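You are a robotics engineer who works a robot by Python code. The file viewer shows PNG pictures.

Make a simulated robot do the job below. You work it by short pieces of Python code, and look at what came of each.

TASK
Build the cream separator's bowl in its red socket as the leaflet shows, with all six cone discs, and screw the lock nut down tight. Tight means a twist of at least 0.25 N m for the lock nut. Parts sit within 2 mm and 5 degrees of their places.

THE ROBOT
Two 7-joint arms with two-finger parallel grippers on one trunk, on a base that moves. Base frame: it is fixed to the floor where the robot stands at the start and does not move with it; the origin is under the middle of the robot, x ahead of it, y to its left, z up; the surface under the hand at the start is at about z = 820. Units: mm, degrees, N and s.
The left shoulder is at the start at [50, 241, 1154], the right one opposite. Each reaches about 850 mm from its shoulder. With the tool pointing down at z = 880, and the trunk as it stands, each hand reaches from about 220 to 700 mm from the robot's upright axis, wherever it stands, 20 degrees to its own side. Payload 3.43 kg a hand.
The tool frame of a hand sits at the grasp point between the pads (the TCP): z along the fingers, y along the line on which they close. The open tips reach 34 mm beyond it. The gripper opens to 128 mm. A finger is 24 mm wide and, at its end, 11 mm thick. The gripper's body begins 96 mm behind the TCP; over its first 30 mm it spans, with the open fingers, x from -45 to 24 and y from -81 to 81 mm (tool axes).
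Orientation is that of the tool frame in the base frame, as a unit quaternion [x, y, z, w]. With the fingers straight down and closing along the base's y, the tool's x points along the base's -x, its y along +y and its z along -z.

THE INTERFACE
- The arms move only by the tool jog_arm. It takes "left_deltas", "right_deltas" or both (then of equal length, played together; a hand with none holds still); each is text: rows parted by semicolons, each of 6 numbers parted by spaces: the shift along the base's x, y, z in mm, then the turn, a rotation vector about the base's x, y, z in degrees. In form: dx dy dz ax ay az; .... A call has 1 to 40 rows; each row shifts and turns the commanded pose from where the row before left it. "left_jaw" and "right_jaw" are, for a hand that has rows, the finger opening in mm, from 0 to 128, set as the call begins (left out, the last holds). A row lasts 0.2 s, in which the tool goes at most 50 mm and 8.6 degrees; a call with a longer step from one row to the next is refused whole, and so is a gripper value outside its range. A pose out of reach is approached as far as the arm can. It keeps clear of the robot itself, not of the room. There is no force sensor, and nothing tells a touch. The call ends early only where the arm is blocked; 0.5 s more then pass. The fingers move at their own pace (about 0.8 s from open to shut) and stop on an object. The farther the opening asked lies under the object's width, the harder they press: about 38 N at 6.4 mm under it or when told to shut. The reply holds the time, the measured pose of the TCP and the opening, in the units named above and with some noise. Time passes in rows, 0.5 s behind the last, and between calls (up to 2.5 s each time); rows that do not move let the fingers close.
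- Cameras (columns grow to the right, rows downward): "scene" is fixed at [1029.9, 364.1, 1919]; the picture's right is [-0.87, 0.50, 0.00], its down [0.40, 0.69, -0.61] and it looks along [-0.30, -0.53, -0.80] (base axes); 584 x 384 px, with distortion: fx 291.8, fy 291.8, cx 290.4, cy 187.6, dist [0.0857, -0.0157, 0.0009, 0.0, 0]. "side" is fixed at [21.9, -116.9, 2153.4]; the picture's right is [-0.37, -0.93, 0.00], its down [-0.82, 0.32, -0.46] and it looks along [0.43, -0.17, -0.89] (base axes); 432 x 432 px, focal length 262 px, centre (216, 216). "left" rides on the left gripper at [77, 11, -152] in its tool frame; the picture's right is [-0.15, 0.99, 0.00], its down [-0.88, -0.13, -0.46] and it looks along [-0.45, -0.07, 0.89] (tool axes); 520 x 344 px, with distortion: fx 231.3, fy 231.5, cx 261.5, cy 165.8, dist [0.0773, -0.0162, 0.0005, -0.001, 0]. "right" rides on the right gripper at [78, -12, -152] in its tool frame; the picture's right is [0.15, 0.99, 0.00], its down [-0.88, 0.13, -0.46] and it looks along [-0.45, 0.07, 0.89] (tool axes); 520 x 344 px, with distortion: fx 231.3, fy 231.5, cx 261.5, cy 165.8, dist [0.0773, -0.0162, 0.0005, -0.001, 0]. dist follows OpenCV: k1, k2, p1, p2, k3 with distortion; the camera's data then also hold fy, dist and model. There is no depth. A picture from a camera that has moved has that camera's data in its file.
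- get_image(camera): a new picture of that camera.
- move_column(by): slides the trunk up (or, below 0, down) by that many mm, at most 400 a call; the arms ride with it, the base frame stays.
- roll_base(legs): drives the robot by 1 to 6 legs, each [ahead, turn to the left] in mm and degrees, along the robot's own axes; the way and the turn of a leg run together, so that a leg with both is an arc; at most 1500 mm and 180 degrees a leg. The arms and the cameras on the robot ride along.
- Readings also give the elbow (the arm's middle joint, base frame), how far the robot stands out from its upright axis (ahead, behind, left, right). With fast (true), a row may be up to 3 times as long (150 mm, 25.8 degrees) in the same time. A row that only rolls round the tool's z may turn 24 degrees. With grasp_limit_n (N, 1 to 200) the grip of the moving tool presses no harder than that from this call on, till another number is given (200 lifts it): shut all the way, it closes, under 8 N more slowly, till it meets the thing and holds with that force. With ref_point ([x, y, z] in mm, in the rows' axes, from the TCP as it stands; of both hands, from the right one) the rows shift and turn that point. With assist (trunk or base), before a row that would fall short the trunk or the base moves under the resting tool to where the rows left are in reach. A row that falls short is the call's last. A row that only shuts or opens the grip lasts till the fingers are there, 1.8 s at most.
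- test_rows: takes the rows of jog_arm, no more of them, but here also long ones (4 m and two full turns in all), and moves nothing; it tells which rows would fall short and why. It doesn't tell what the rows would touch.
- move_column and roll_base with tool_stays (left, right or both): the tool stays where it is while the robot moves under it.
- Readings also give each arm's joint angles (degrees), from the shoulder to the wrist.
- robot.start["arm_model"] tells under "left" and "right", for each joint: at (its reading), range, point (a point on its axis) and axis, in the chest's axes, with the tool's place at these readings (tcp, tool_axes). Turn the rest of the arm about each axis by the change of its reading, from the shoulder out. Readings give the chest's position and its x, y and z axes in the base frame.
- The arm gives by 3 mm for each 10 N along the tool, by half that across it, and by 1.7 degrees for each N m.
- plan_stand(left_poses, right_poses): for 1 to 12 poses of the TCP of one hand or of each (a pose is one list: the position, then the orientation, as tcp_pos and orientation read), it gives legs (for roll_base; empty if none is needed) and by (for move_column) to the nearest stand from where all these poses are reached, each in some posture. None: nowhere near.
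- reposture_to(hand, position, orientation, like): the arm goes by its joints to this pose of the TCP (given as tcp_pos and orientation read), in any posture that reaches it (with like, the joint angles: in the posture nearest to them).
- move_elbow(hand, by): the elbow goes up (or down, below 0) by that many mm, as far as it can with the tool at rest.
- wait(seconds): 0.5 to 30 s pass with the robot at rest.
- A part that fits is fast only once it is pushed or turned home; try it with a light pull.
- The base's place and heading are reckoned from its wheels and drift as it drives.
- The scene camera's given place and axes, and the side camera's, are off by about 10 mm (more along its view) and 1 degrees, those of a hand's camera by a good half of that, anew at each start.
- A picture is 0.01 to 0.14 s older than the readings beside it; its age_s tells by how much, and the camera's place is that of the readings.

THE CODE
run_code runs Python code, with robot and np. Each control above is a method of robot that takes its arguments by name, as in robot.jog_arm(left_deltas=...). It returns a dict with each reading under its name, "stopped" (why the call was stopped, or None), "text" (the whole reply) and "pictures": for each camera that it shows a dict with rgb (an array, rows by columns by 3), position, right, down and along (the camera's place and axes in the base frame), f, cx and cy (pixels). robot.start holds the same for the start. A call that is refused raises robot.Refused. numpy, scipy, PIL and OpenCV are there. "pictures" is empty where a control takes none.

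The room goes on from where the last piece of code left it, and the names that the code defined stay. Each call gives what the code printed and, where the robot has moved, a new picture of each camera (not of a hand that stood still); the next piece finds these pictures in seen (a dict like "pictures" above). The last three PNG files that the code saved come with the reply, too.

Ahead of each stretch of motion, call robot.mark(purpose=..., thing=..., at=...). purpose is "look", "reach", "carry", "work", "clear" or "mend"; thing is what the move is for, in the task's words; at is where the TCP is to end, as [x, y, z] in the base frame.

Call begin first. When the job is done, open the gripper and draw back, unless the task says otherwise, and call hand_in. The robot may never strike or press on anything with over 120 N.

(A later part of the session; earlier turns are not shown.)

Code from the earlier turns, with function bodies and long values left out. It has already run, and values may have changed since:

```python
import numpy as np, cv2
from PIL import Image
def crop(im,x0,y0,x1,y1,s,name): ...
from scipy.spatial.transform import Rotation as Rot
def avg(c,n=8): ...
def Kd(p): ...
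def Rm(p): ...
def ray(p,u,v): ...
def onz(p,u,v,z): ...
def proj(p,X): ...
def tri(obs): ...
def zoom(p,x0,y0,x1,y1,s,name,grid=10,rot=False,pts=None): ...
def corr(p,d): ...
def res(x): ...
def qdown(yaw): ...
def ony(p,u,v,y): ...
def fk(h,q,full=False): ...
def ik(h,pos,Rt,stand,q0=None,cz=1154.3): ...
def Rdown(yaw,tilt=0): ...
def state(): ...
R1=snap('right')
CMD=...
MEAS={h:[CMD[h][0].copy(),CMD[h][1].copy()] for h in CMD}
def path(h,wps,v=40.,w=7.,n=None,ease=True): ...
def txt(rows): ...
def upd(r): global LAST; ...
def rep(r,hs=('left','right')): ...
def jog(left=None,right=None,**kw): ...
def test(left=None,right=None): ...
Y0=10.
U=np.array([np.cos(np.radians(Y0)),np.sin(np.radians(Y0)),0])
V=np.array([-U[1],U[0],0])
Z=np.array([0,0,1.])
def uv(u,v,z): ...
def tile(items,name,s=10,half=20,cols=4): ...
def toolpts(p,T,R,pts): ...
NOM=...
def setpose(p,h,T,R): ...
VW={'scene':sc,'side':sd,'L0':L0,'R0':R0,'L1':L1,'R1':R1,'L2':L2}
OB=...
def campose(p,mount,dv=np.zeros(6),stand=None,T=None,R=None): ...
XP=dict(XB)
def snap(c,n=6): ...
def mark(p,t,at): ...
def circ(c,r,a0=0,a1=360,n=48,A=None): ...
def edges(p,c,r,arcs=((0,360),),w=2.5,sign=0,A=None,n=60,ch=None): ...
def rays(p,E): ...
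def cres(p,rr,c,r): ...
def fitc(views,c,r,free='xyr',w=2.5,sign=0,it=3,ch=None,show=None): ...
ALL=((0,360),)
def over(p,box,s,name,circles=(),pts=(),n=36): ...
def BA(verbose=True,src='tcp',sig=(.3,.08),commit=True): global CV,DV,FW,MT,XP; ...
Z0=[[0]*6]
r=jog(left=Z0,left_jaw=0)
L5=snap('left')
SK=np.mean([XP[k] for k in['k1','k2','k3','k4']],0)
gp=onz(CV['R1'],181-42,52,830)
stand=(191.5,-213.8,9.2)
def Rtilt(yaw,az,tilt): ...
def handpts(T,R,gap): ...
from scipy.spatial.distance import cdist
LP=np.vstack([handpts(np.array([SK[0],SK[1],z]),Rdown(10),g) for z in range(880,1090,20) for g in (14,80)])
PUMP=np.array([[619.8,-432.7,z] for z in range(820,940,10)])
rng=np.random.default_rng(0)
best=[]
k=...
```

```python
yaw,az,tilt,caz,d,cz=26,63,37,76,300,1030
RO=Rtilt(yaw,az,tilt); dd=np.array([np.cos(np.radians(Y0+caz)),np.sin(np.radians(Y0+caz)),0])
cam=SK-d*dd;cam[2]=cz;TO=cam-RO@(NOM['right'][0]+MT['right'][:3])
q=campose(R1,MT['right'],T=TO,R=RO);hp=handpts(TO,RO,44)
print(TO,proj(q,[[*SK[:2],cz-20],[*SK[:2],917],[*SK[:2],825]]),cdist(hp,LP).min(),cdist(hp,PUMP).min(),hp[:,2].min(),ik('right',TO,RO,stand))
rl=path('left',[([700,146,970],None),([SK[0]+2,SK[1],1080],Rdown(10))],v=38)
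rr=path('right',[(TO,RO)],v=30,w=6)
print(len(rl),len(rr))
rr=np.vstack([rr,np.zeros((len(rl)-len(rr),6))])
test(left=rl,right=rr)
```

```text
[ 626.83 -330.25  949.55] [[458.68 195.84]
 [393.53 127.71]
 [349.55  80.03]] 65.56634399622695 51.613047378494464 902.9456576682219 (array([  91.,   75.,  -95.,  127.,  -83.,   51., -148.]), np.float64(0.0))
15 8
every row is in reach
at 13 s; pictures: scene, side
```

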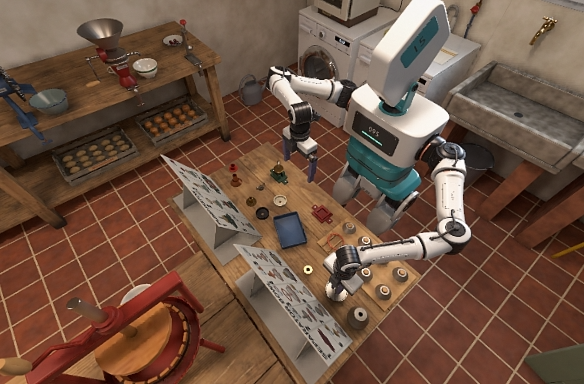

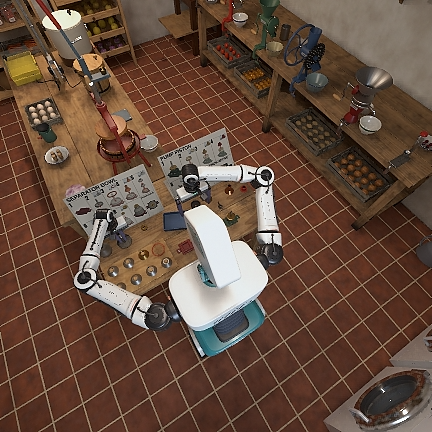

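```python
mark('carry','bowl base',[SK[0]+2,SK[1],1080])
r=jog(left=rl,right=rr,right_jaw=44)
L6=snap('left');R2=snap('right')
zoom(R2,400,150,520,250,10,'a.png',grid=5)
zoom(R2,300,30,420,130,10,'b.png',grid=5,pts=proj(R2,[XP[k] for k in['k1','k2','k3','k4','s1','s2']]))
zoom(L6,170,20,330,230,5,'c.png',pts=proj(L6,[XP[k] for k in['k1','k2','k3','k4','s1','s2']]))
```

```text
t 16.2 stopped None chest [190.9, -214.8, 1153.2]
  left [ 560.4 -150.4 1078.7] err [-0.51  0.49 -1.3 ] [-0.04  0.46  0.1 ] gap 13.5 q [112.5, 14.4, -85.7, 97.1, 113.3, -96.7, 85.7]
  right [ 625.7 -331.2  950.6] err [-1.13 -0.95  1.05] [ 0.02 -0.05  0.06] gap 44.1 q [83.8, 75.3, -86.2, 127.5, -83.7, 53.1, -147.8]
left given in tool [  80.65   11.51 -152.15] [ 0.13 -0.02  0.3 ]
right given in tool [  78.43  -12.39 -152.21] [-0.01  0.04  0.14]
at 16 s; pictures: scene, right, left, side, a.png, b.png, c.png
```

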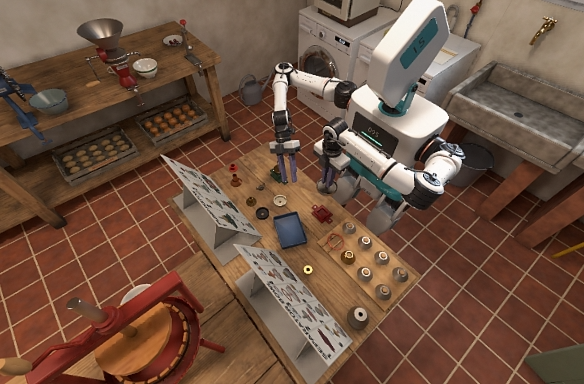

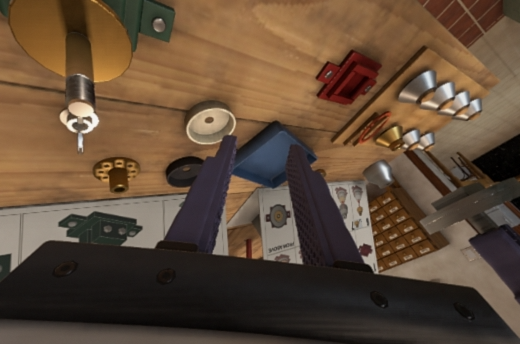

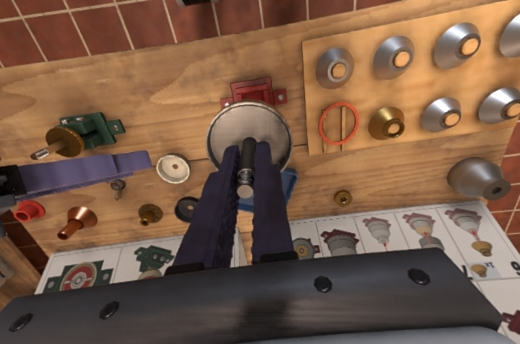

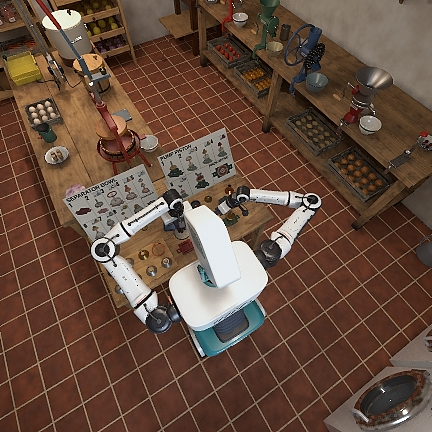

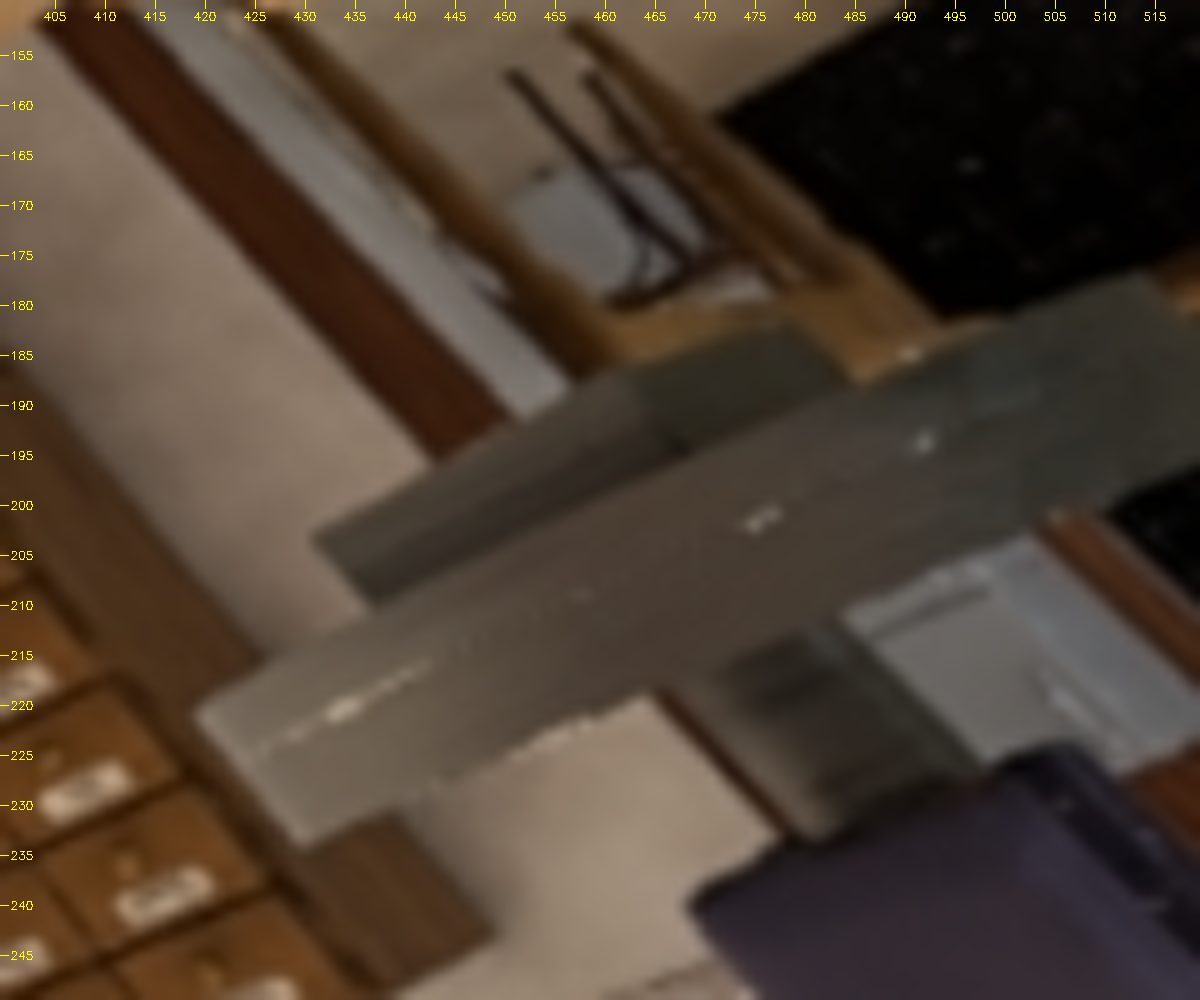

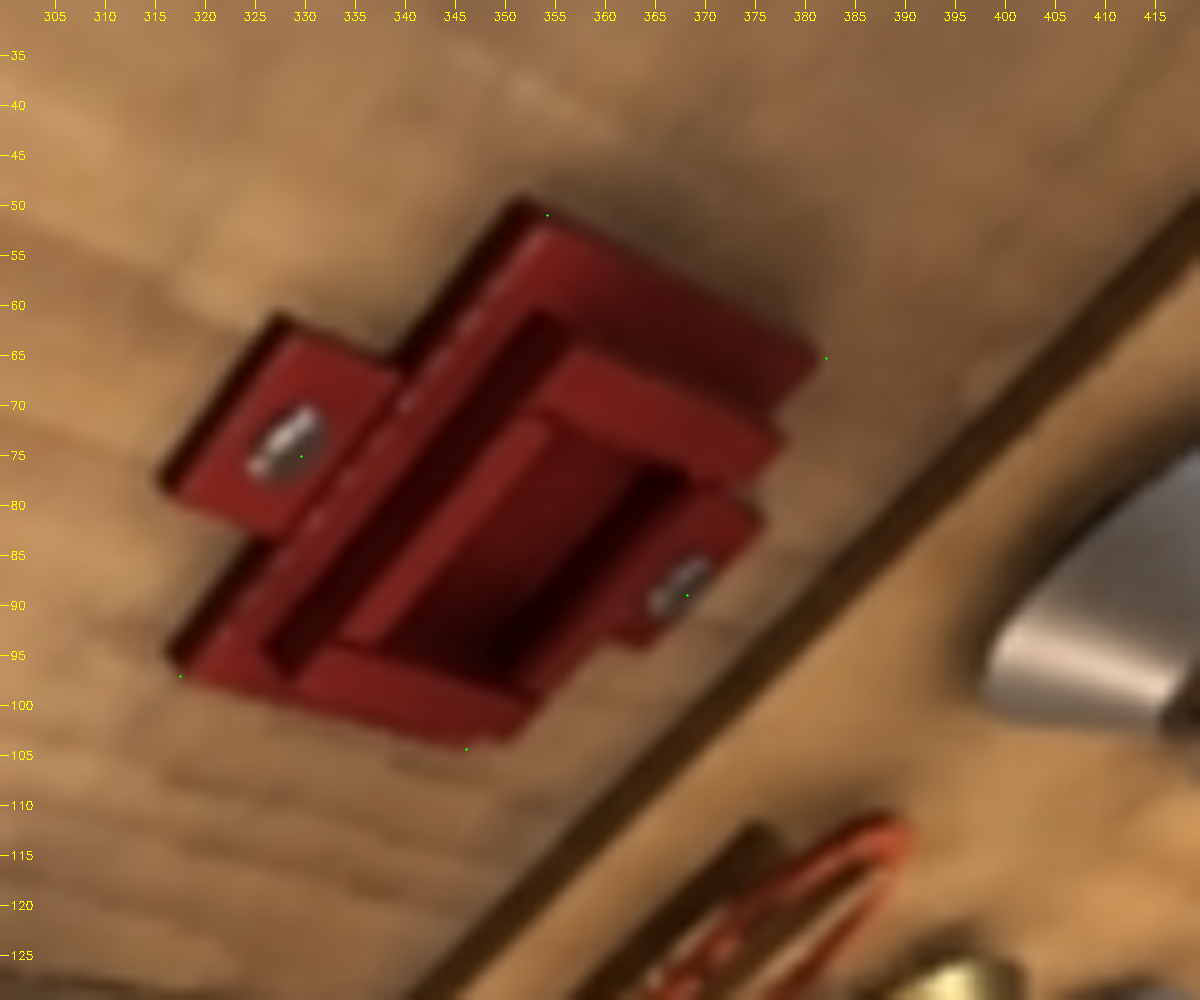

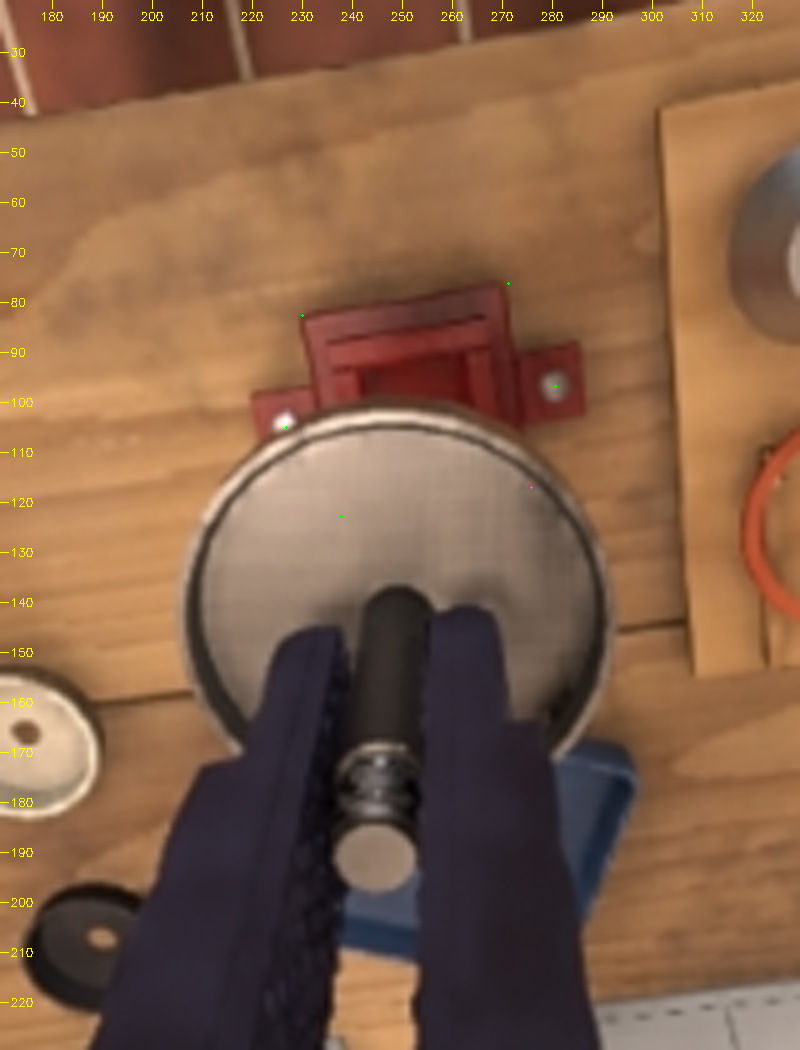

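```python
def sideview(p,c,name,hw=60,z0=820,z1=940,s=8,gain=1.,lines=(),pts=None):
    c=np.array([c[0],c[1],0.]);n=c-p['position'];n[2]=0;n/=np.linalg.norm(n);e=np.array([n[1],-n[0],0])
    a=(np.arange(int(2*hw*s))+.5)/s-hw; z=z1-(np.arange(int((z1-z0)*s))+.5)/s
    X=c+a[None,:,None]*e+z[:,None,None]*Z
    K,d=Kd(p);Xc=(X-p['position'])@Rm(p);x=Xc[...,0]/Xc[...,2];y=Xc[...,1]/Xc[...,2];r2=x*x+y*y;k=1+d[0]*r2+d[1]*r2*r2
    u=K[0,0]*(x*k+2*d[2]*x*y+d[3]*(r2+2*x*x))+K[0,2];v=K[1,1]*(y*k+d[2]*(r2+2*y*y)+2*d[3]*x*y)+K[1,2]
    im=cv2.remap(p['f32'].astype(np.float32),u.astype(np.float32),v.astype(np.float32),cv2.INTER_CUBIC)
    im=np.ascontiguousarray(np.clip(255*(np.clip(im,0,255)/255)**(1/gain),0,255).astype(np.uint8))
    for t in range(-hw+10-(-hw)%10,hw,10):
        X_=int((t+hw)*s);cv2.line(im,(X_,0),(X_,8),(255,255,0),1);cv2.putText(im,str(t),(X_-10,20),0,.38,(255,255,0),1)
        for zz in range(int(z0)//10*10+10,int(z1),10): cv2.circle(im,(X_,int((z1-zz)*s)),1,(0,255,255),-1)
    for zz in range(int(z0)//10*10+10,int(z1),10): cv2.putText(im,str(zz),(2,int((z1-zz)*s)+4),0,.38,(255,255,0),1)
    if pts is not None:
        o=p['position']
        for X_ in pts:
            t=((c-o)@n)/((X_-o)@n);Y=o+t*(X_-o);cv2.circle(im,(int(((Y-c)@e+hw)*s),int((z1-Y[2])*s)),1,(0,255,0),-1)
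    if name: Image.fromarray(im).save(name)
    return im,n,e
_,n_,e_=sideview(R2,[558.5,-150.4],'a.png',hw=55,z0=990,z1=1060,s=11,gain=1.6);print(n_,e_,R2['position'])
zoom(R2,320,30,500,180,7,'b.png',pts=proj(R2,[XP[k] for k in['d1','d2','d3','d4','d5','d6','top','ring','hood','b1','b3','b4','FL']]))
zoom(L6,290,10,520,220,5,'c.png',pts=proj(L6,[XP[k] for k in['d1','d2','d3','d4','d5','d6','top','ring','hood','b1','b3','nut','BL']]))
```

```text
[0.07 1.   0.  ] [ 1.   -0.07  0.  ] [ 536.92 -451.24 1030.93]
at 16 s; pictures: a.png, b.png, c.png
```

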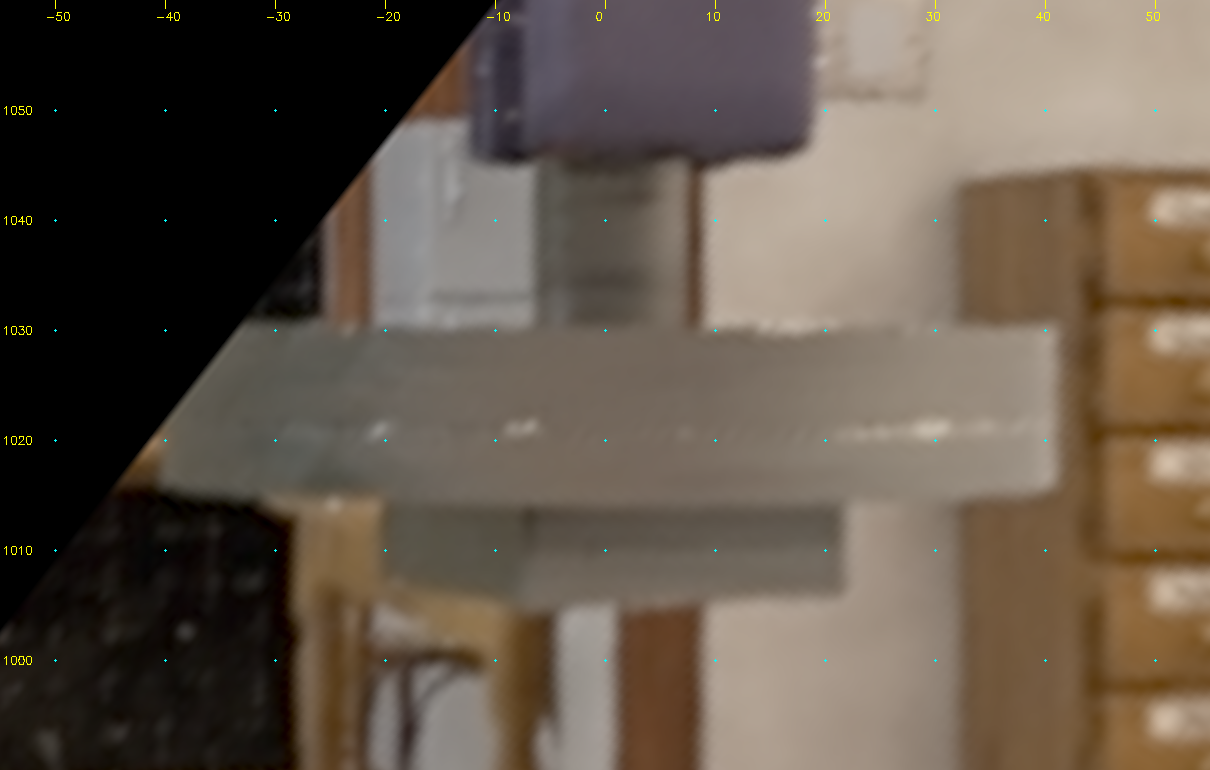

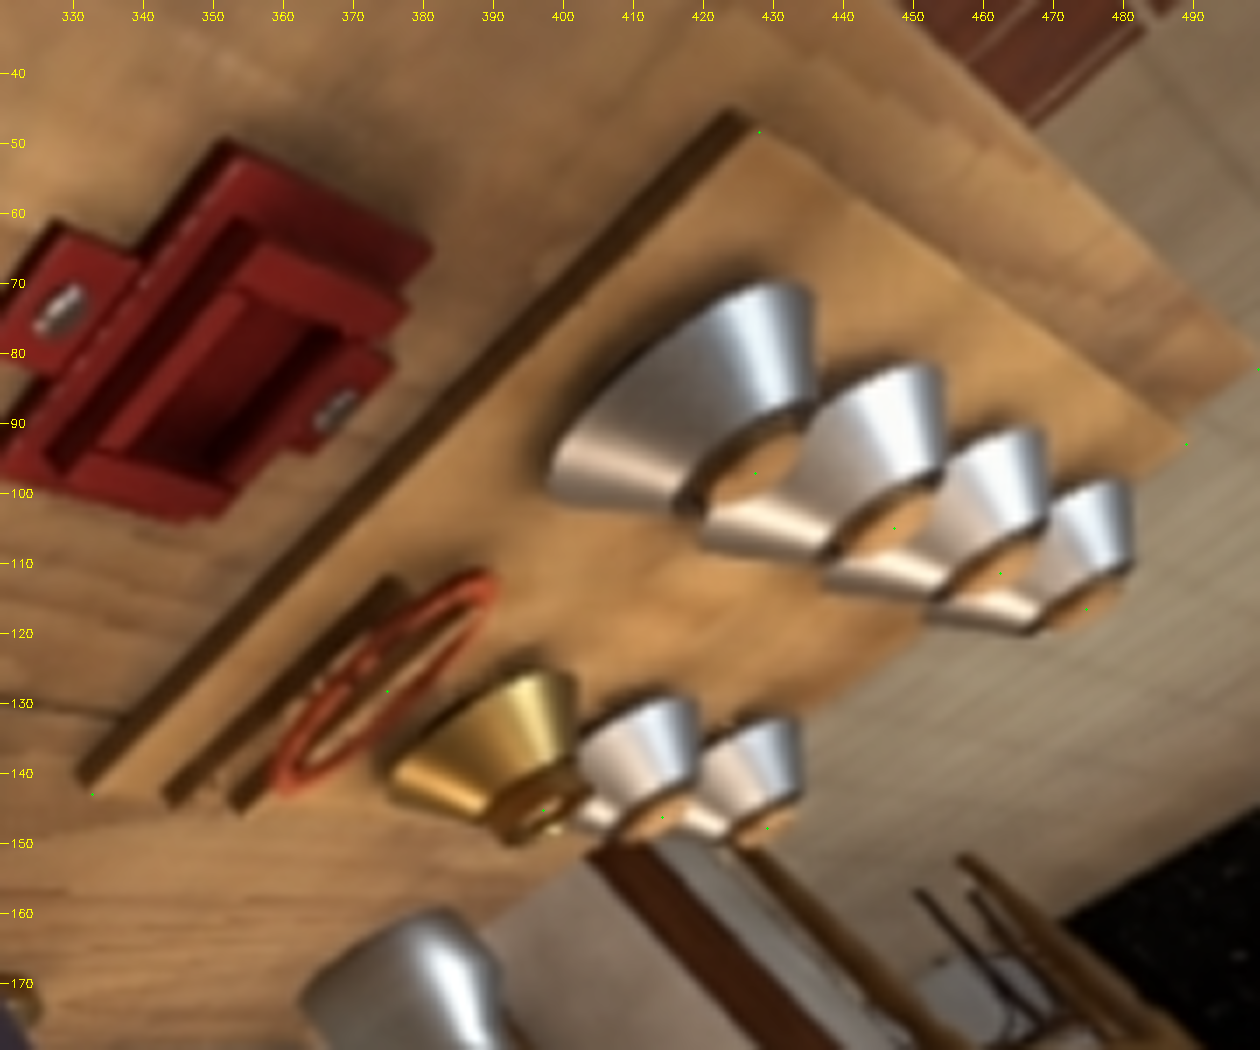

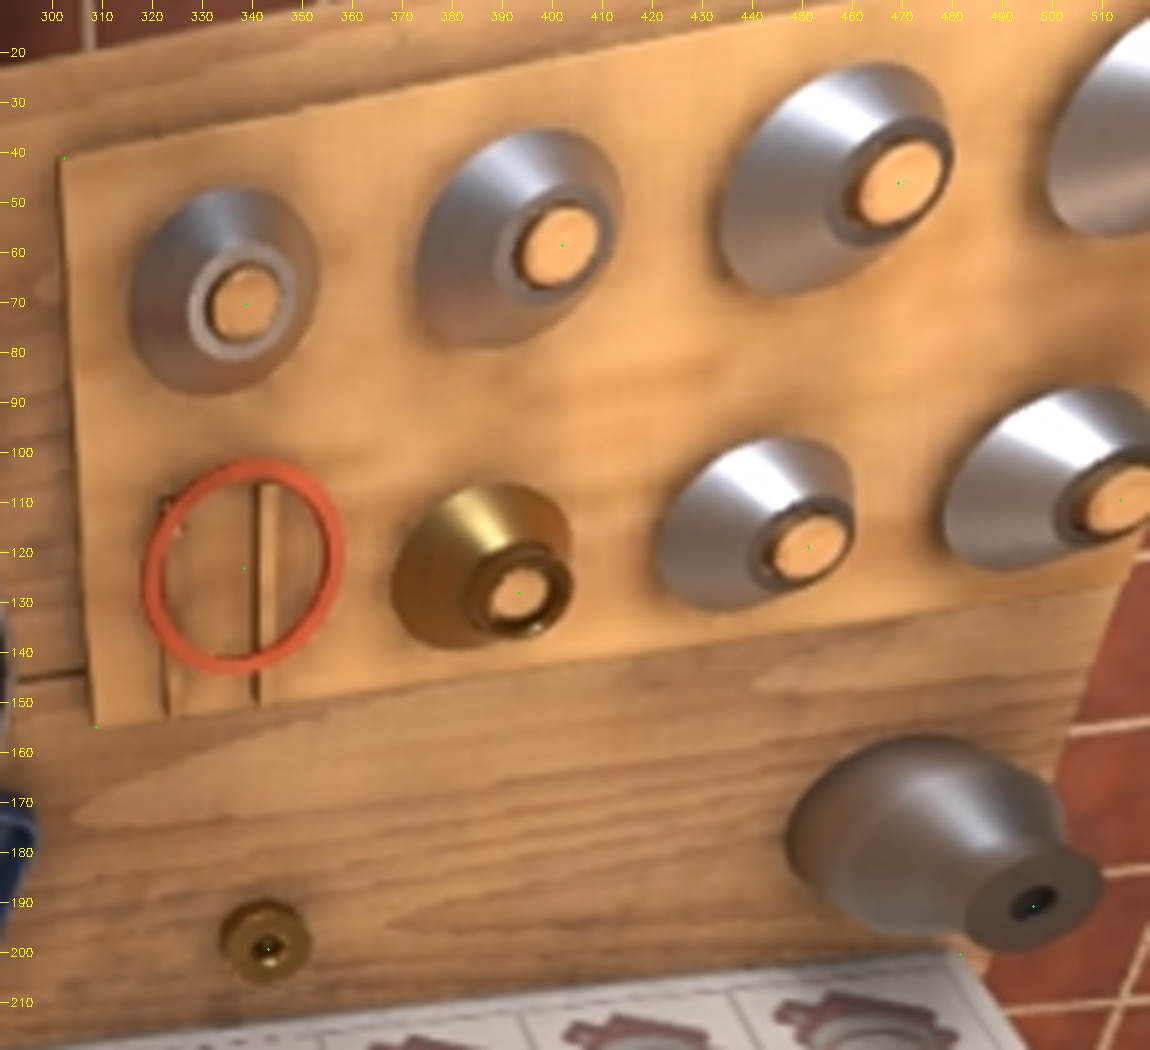

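```python
VW['L6']=L6;VW['R2']=R2
OB['L6']=dict(d1=(338.6,70.0),d2=(401.4,58.4),d3=(469.3,46.0),d5=(451.2,118.8),top=(393.3,128.0),ring=(338.0,122.9),nut=(343.1,199.2),hood=(496.4,190.1),b3=(302.2,41.2),b1=(308.2,154.6),s1=(226.5,104.3),s2=(280.5,96.7),k1=(230.2,83.2),k2=(270.5,76.6),white=(174.6,166),black=(190.2,207.1),BL=(479.5,199.8))
OB['R2']=dict(k1=(354.3,51.3),k2=(381.7,65.2),k4=(318.3,97),s1=(328.3,74),s2=(367.7,88.2),d1=(427,96.3),d2=(446.8,104.5),d3=(462,111),d4=(475,116.3),d5=(414,146.3),d6=(429.3,147.8),b3=(427.5,48),b1=(332.5,142.8),b4=(489.3,92.5),ring=(374.5,127),white=(209.7,120))
BA(False,'given',commit=False);BA(True,'tcp')
def topview(p,c,z,hw=45,s=8,gain=1.,yaw=Y0):
    a=(np.arange(int(2*hw*s))+.5)/s-hw
    u_=np.array([np.cos(np.radians(yaw)),np.sin(np.radians(yaw)),0]);v_=np.array([-u_[1],u_[0],0])
    X=np.array([c[0],c[1],z])-a[None,:,None]*v_-a[:,None,None]*u_
    K,d=Kd(p);Xc=(X-p['position'])@Rm(p);x=Xc[...,0]/Xc[...,2];y=Xc[...,1]/Xc[...,2];r2=x*x+y*y;k=1+d[0]*r2+d[1]*r2*r2
    u=K[0,0]*(x*k+2*d[2]*x*y+d[3]*(r2+2*x*x))+K[0,2];v=K[1,1]*(y*k+d[2]*(r2+2*y*y)+2*d[3]*x*y)+K[1,2]
    im=cv2.remap(p['f32'].astype(np.float32),u.astype(np.float32),v.astype(np.float32),cv2.INTER_CUBIC)
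    im=np.ascontiguousarray(np.clip(255*(np.clip(im,0,255)/255)**(1/gain),0,255).astype(np.uint8))
    for t in range(-(hw//10)*10,hw,10):
        X_=int((t+hw)*s);cv2.putText(im,str(-t),(X_-10,12),0,.38,(255,255,0),1);cv2.putText(im,str(-t),(2,X_+4),0,.38,(255,255,0),1)
        for t2 in range(-(hw//10)*10,hw,10): cv2.circle(im,(X_,int((t2+hw)*s)),1,(0,255,255),-1)
    return im
def save(ims,name,cols=3):
    ims=list(ims)
    while len(ims)%cols: ims.append(np.zeros_like(ims[0]))
    Image.fromarray(np.vstack([np.hstack(ims[i:i+cols]) for i in range(0,len(ims),cols)])).save(name)
SK=np.mean([XP[k] for k in['k1','k2','k3','k4']],0);print(SK)
save([topview(CV[k],SK,836,hw=38,s=6,gain=1.4) for k in['R0','L0','L1','R1','R2','L6']],'a.png')
```

```text
given cost 96.1 mount {'left': array([ 4.94,  9.76,  6.23, -0.47, -0.51, -0.03]), 'right': array([ 2.59, -0.58,  4.6 , -0.04, -0.38, -0.61])} sd [0.73 0.43 0.81 0.08 0.11 0.08 0.74 0.43 0.96 0.09 0.11 0.09] stand [2.95 0.71 0.05] fw [-0.56 -0.27  0.59]
{'FL': [385.3, 263.2, 818.6], 'd1': [505.8, -29.2, 862.6], 's1': [566.5, -197.1, 826.8], 's2': [550.3, -106.7, 826.8], 'sb': [701.0, 151.8, 838.4], 'st': [703.3, 151.7, 915.3]}
tcp cost 91.9 mount {'left': array([ 3.72, 10.23,  4.75, -0.35, -0.39,  0.17]), 'right': array([ 1.84, -0.51,  3.25, -0.1 , -0.39, -0.53])} sd [0.85 0.43 0.85 0.08 0.1  0.08 0.86 0.42 0.98 0.09 0.1  0.09] stand [3.81 0.68 0.12] fw [-0.72 -3.32  0.  ]
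scene [ 0.57 -6.48 -3.2  -0.57  0.64  0.14] {'sb': (-0.1, -1.0)}
side [ 0.6  -6.55 -3.86 -0.14 -0.17 -0.6 ] {'TR': (-0.6, -1.0), 'BR': (0.3, 0.8), 'FL': (-0.2, -0.8)}
L0 [ 0.12  0.06 -0.02  0.05 -0.    0.05] {}
R0 [-0.11 -0.06  0.08 -0.01  0.    0.  ] {'st': (-0.2, 1.6)}
L1 [ 0.05  0.   -0.04 -0.05 -0.01 -0.01] {}
R1 [ 0.01 -0.05 -0.04  0.03 -0.01  0.  ] {'st': (0.1, 1.0)}
L2 [-0.17  0.04 -0.02  0.02  0.04 -0.  ] {}
L3 [ 0.55  0.09  0.12 -0.02 -0.03  0.13] {'BR': (0.3, 0.8)}
L4 [-0.36 -0.16 -0.41 -0.02  0.02 -0.03] {'nut': (-0.1, -0.8)}
L6 [ 0.01  0.02  0.    0.02 -0.02 -0.04] {'BL': (1.2, 0.0)}
R2 [ 0.03  0.06  0.19  0.    0.01 -0.02] {}
[[-0.3 -0.3 -0.1 -0.  -0.  -0.   0.4  0.3]
 [ 0.1  0.5  0.1 -0.1  0.1 -0.1 -0.4 -0.3]]
{'BL': [748.7, 308.3, 826.7], 'BR': [821.2, -101.9, 827.1], 'FL': [386.3, 263.6, 820.4], 'FR': [551.8, -678.5, 820.4], 'TL': [897.4, 334.6, 1079.4], 'TR': [970.6, -76.6, 1088.2], 'b1': [655.9, -46.3, 829.2], 'b2': [595.9, 290.3, 829.2], 'b3': [471.3, -79.3, 829.2], 'b4': [411.0, 257.4, 829.2], 'black': [785.7, -282.9, 823.6], 'd1': [506.8, -28.7, 864.1], 'd2': [491.4, 55.1, 864.1], 'd3': [476.6, 138.4, 864.1], 'd4': [461.6, 221.6, 864.1], 'd5': [574.9, 156.0, 864.1], 'd6': [559.7, 239.2, 864.1], 'dist': [812.5, -506.2, 874.7], 'hood': [691.4, 261.8, 881.9], 'k1': [532.2, -189.3, 827.1], 'k2': [520.7, -123.7, 827.1], 'k3': [585.9, -112.1, 827.1], 'k4': [597.8, -178.4, 827.2], 'nut': [749.8, 33.4, 836.2], 'red': [789.6, -591.8, 844.8], 'ring': [590.1, -6.8, 841.5], 's1': [567.3, -196.6, 828.4], 's2': [551.3, -106.3, 828.5], 'sb': [701.9, 152.0, 839.9], 'st': [704.3, 151.8, 916.7], 'top': [589.7, 72.0, 866.9], 'white': [687.3, -300.8, 825.2]}
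[ 559.16 -150.88  827.12]
at 16 s; pictures: a.png
```

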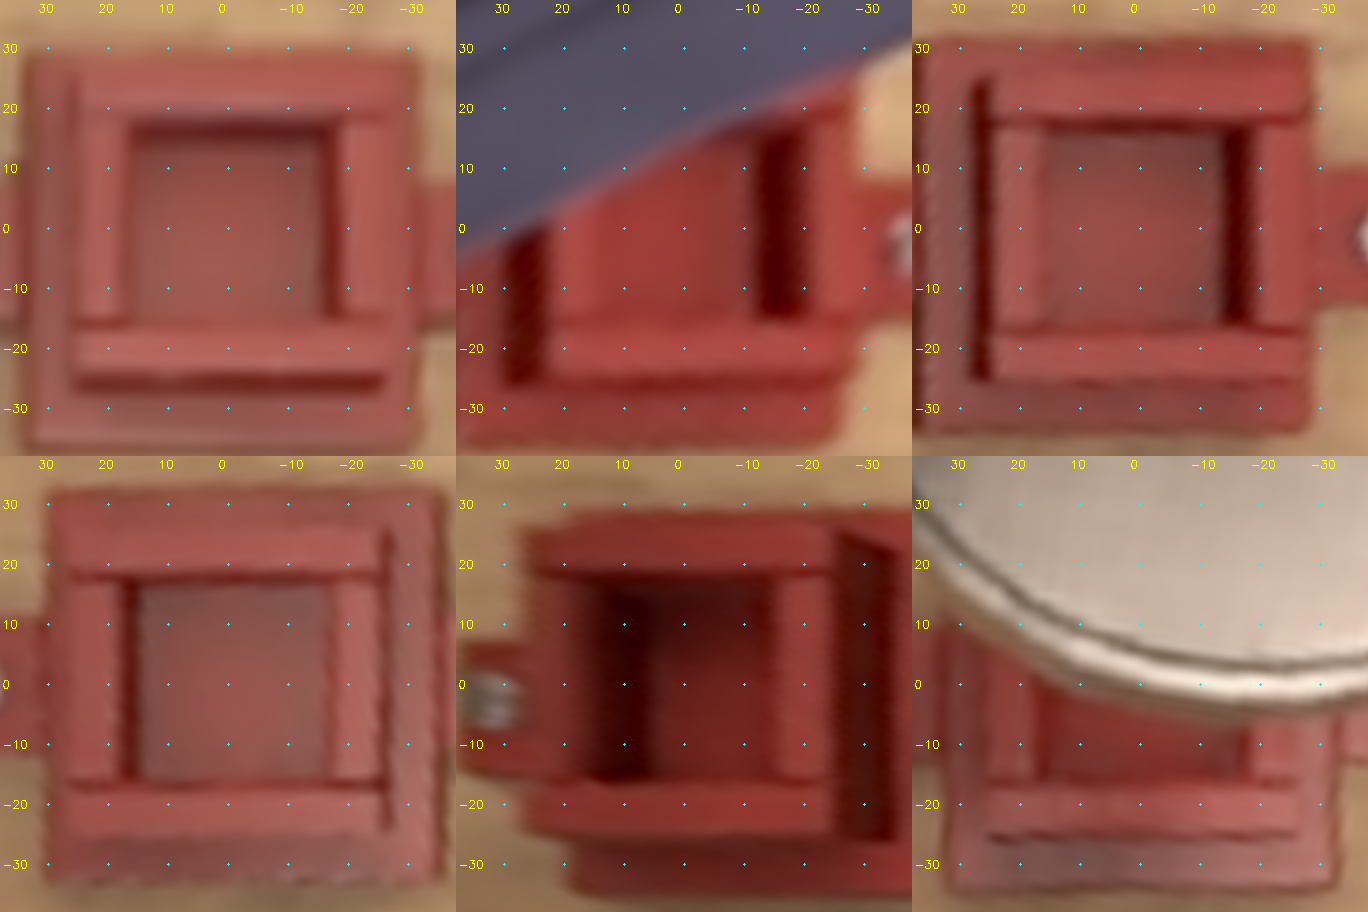

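```python
L6c=CV['L6']
x=fitc([(L6c,((80,280),))],[558.5,-150.6,1030.7],37.8,'xy',w=2,sign=1)
x=fitc([(L6c,((80,280),))],[558.5,-150.6,1030.7],37.8,'xyr',w=2,sign=1)
mark('carry','bowl base',[561,-150.6,899])
r=jog(left=path('left',[([561.0,-150.8,915],Rdown(-1.0))],v=36))
L7=snap('left');R3=snap('right')
sideview(R3,SK,'a.png',hw=55,z0=800,z1=900,s=10,gain=1.3)
x=fitc([(L7,((80,280),))],[*SK[:2],MEAS['left'][0][2]-48],37.8,'xyr',w=2.5,sign=1)
zoom(L7,170,60,330,200,7,'b.png',pts=proj(L7,[XP[k] for k in['k1','k2','k3','k4','s1','s2']]))
```

```text
fit [ 558.44 -150.84 1030.7    37.8 ] n 33 mad 0.08
  fit [ 558.72 -150.85 1030.7    38.01] n 33 mad 0.07
t 17.8 stopped None chest [190.9, -214.7, 1153.2]
  left [ 560.  -150.3  912.1] err [-1.   0.5 -2.9] [-0.11  0.23 -0.03] gap 13.5 q [97.4, 14.9, -98.5, 105.0, 95.5, -81.8, 78.9]
left given in tool [  78.93   11.38 -153.21] [0.11 0.08 0.15]
right given in tool [  78.51  -12.34 -152.23] [-0.01  0.04  0.14]
  fit [ 558.49 -150.58  864.1    38.11] n 33 mad 0.08
at 18 s; pictures: scene, left, side, a.png, b.png
```

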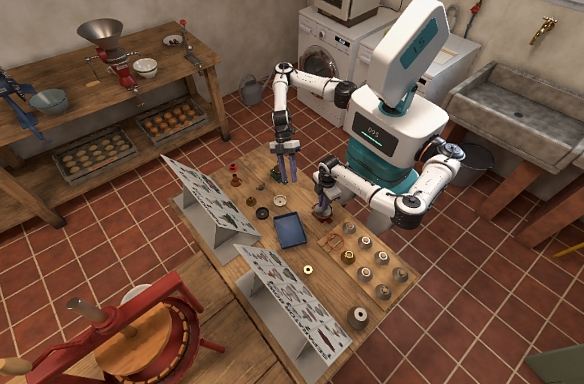

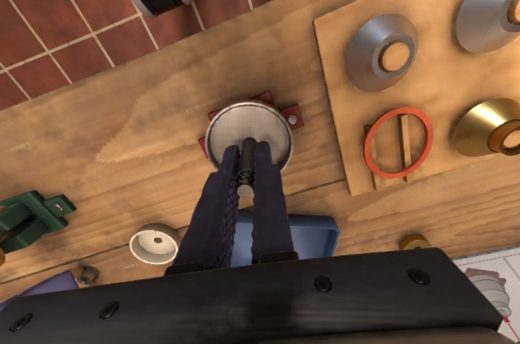

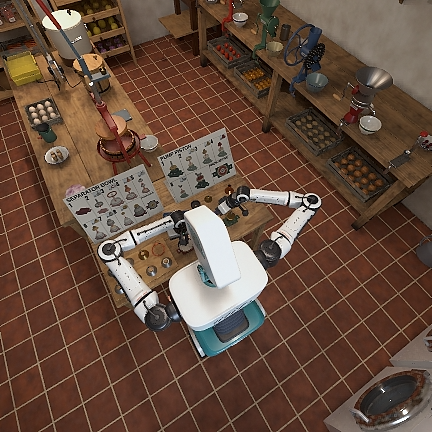

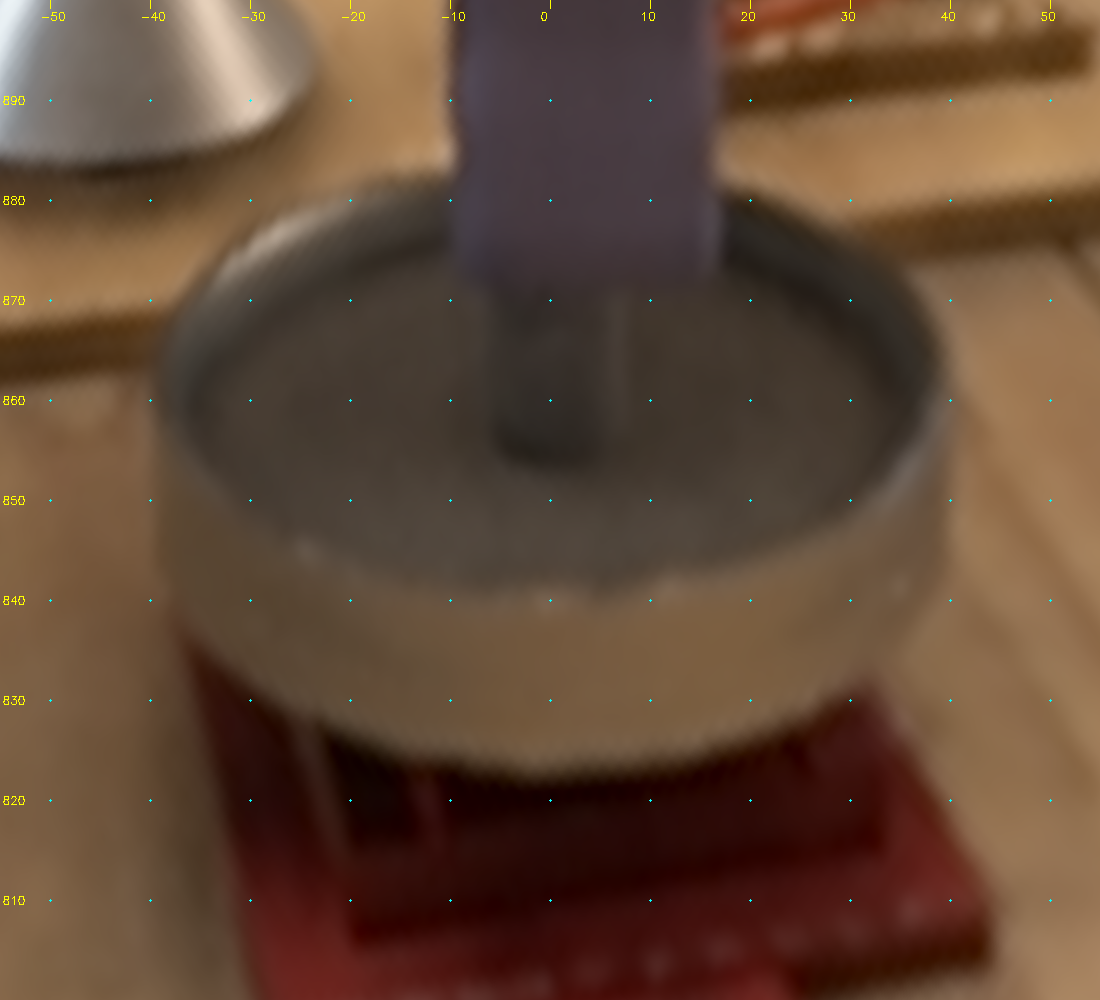

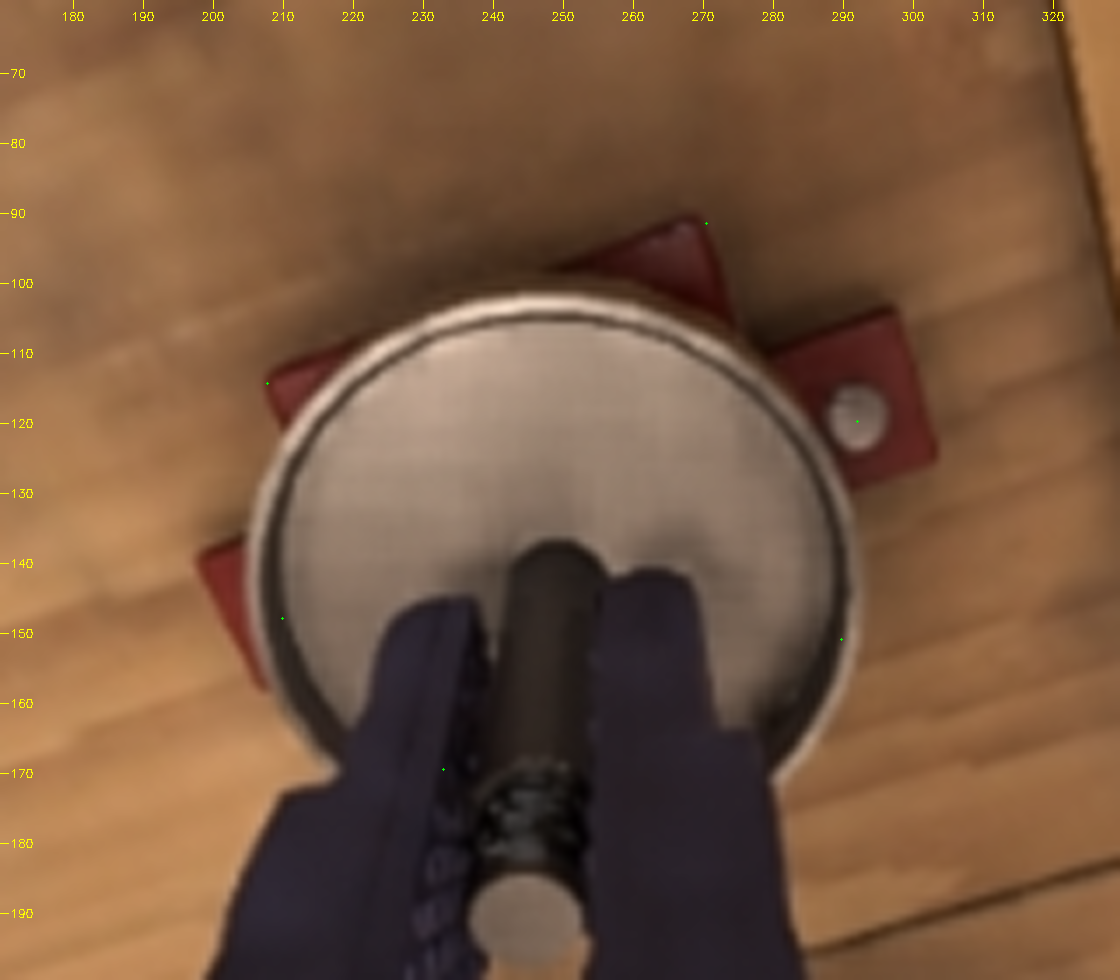

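```python
r=jog(left=[[.3,-.2,-3,0,0,0],[0,0,-3.5,0,0,0],[0,0,-4,0,0,0],[0,0,-3,0,0,0]])
L8=snap('left');R4=snap('right')
sideview(R4,SK,'a.png',hw=55,z0=800,z1=900,s=10,gain=1.3)
x=fitc([(L8,((80,280),))],[*SK[:2],MEAS['left'][0][2]-48],37.8,'xyr',w=2.5,sign=1)
```

```text
t 18.8 stopped None chest [190.6, -214.7, 1153.2]
  left [ 560.8 -151.1  901.3] err [-0.5 -0.1 -0.2] [ 0.    0.46 -0.26] gap 13.5 q [96.2, 14.5, -99.4, 104.4, 94.4, -81.1, 78.7]
left given in tool [  78.17   10.7  -152.18] [ 0.07  0.05 -0.  ]
right given in tool [  78.46  -12.47 -152.27] [-0.01  0.04  0.13]
  fit [ 559.09 -151.29  853.3    38.08] n 33 mad 0.08
at 19 s; pictures: scene, left, side, a.png
```

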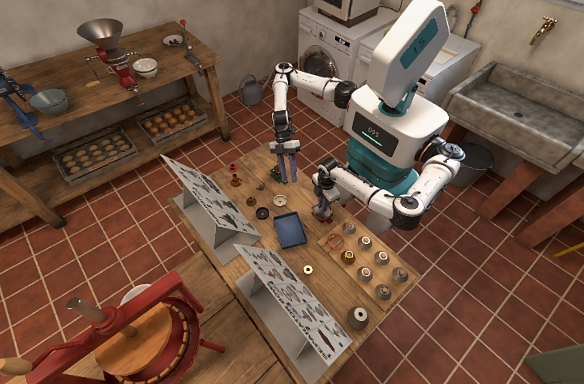

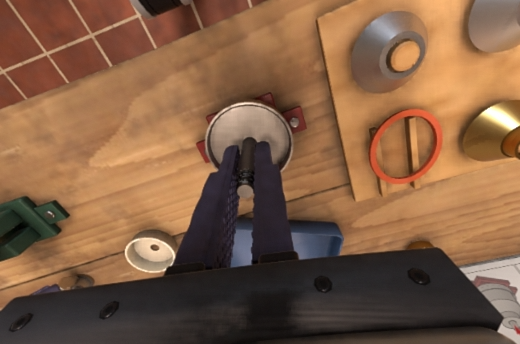

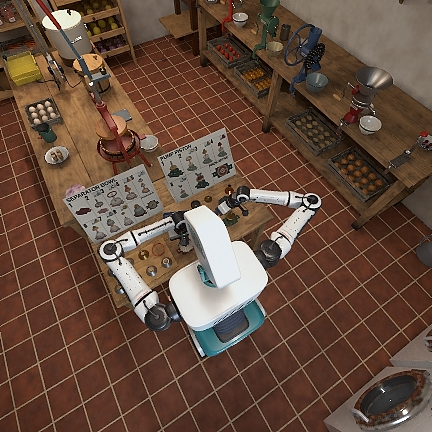

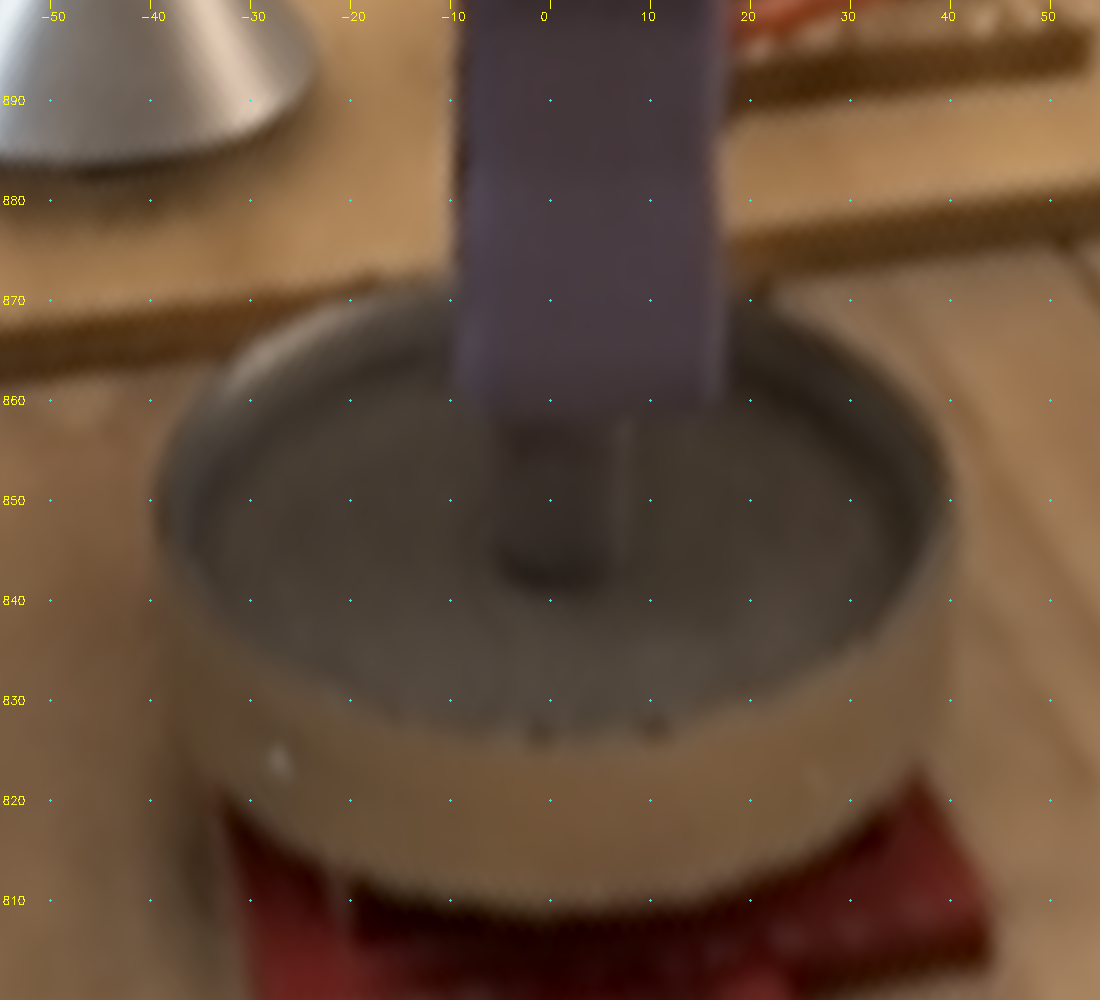

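```python
l6,r2,l1,r1,l0,r0,l3,l4=[CV[k] for k in['L6','R2','L1','R1','L0','R0','L3','L4']]
RED=[1,-1.6,0]
print('ring outer');ro=fitc([(l6,ALL),(L7,ALL),(L8,ALL),(l1,ALL),(r1,ALL),(r0,ALL)],XP['ring'],36,'xyzr',sign=-1,ch=RED)
print('ring inner');ri=fitc([(l6,ALL),(L7,ALL),(L8,ALL),(l1,ALL),(r1,ALL),(r0,ALL)],XP['ring'],30,'xyzr',sign=1,ch=RED)
print('d1 bottom');db=fitc([(l6,ALL),(L7,ALL),(L8,ALL),(l1,ALL),(r1,((170,360),)),(r2,((180,360),))],[*XP['d1'][:2],838],29,'xyzr',sign=1,ch=[1,0,-1],w=3)
print('d1 top');dt=fitc([(l6,ALL),(L7,ALL),(l1,ALL),(r0,ALL)],[*XP['d1'][:2],861],16,'xyzr',w=2)
print('peg');pg=fitc([(l6,ALL),(L7,ALL),(L8,ALL),(l1,ALL),(r1,ALL)],XP['d1'],10,'xyzr',sign=-1,ch=[1,0,-1],w=2)
over(L7,(335,0,520,200),6,'a.png',[ro,ri,db,dt,pg])
sideview(r2,XP['d1'],'b.png',hw=50,z0=810,z1=890,s=10,gain=1.2)
sideview(r2,XP['ring'],'c.png',hw=60,z0=810,z1=900,s=10,gain=1.2)
```

```text
ring outer
  fit [589.73  -6.14 844.8   36.31] n 242 mad 0.75
ring inner
  fit [591.8   -7.72 840.89  29.8 ] n 245 mad 0.75
d1 bottom
  fit [507.01 -28.58 840.27  28.96] n 256 mad 0.25
d1 top
  fit [507.03 -28.82 861.72  15.48] n 223 mad 0.18
peg
  fit [507.01 -28.7  864.83   9.29] n 287 mad 0.16
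at 19 s; pictures: a.png, b.png, c.png
```

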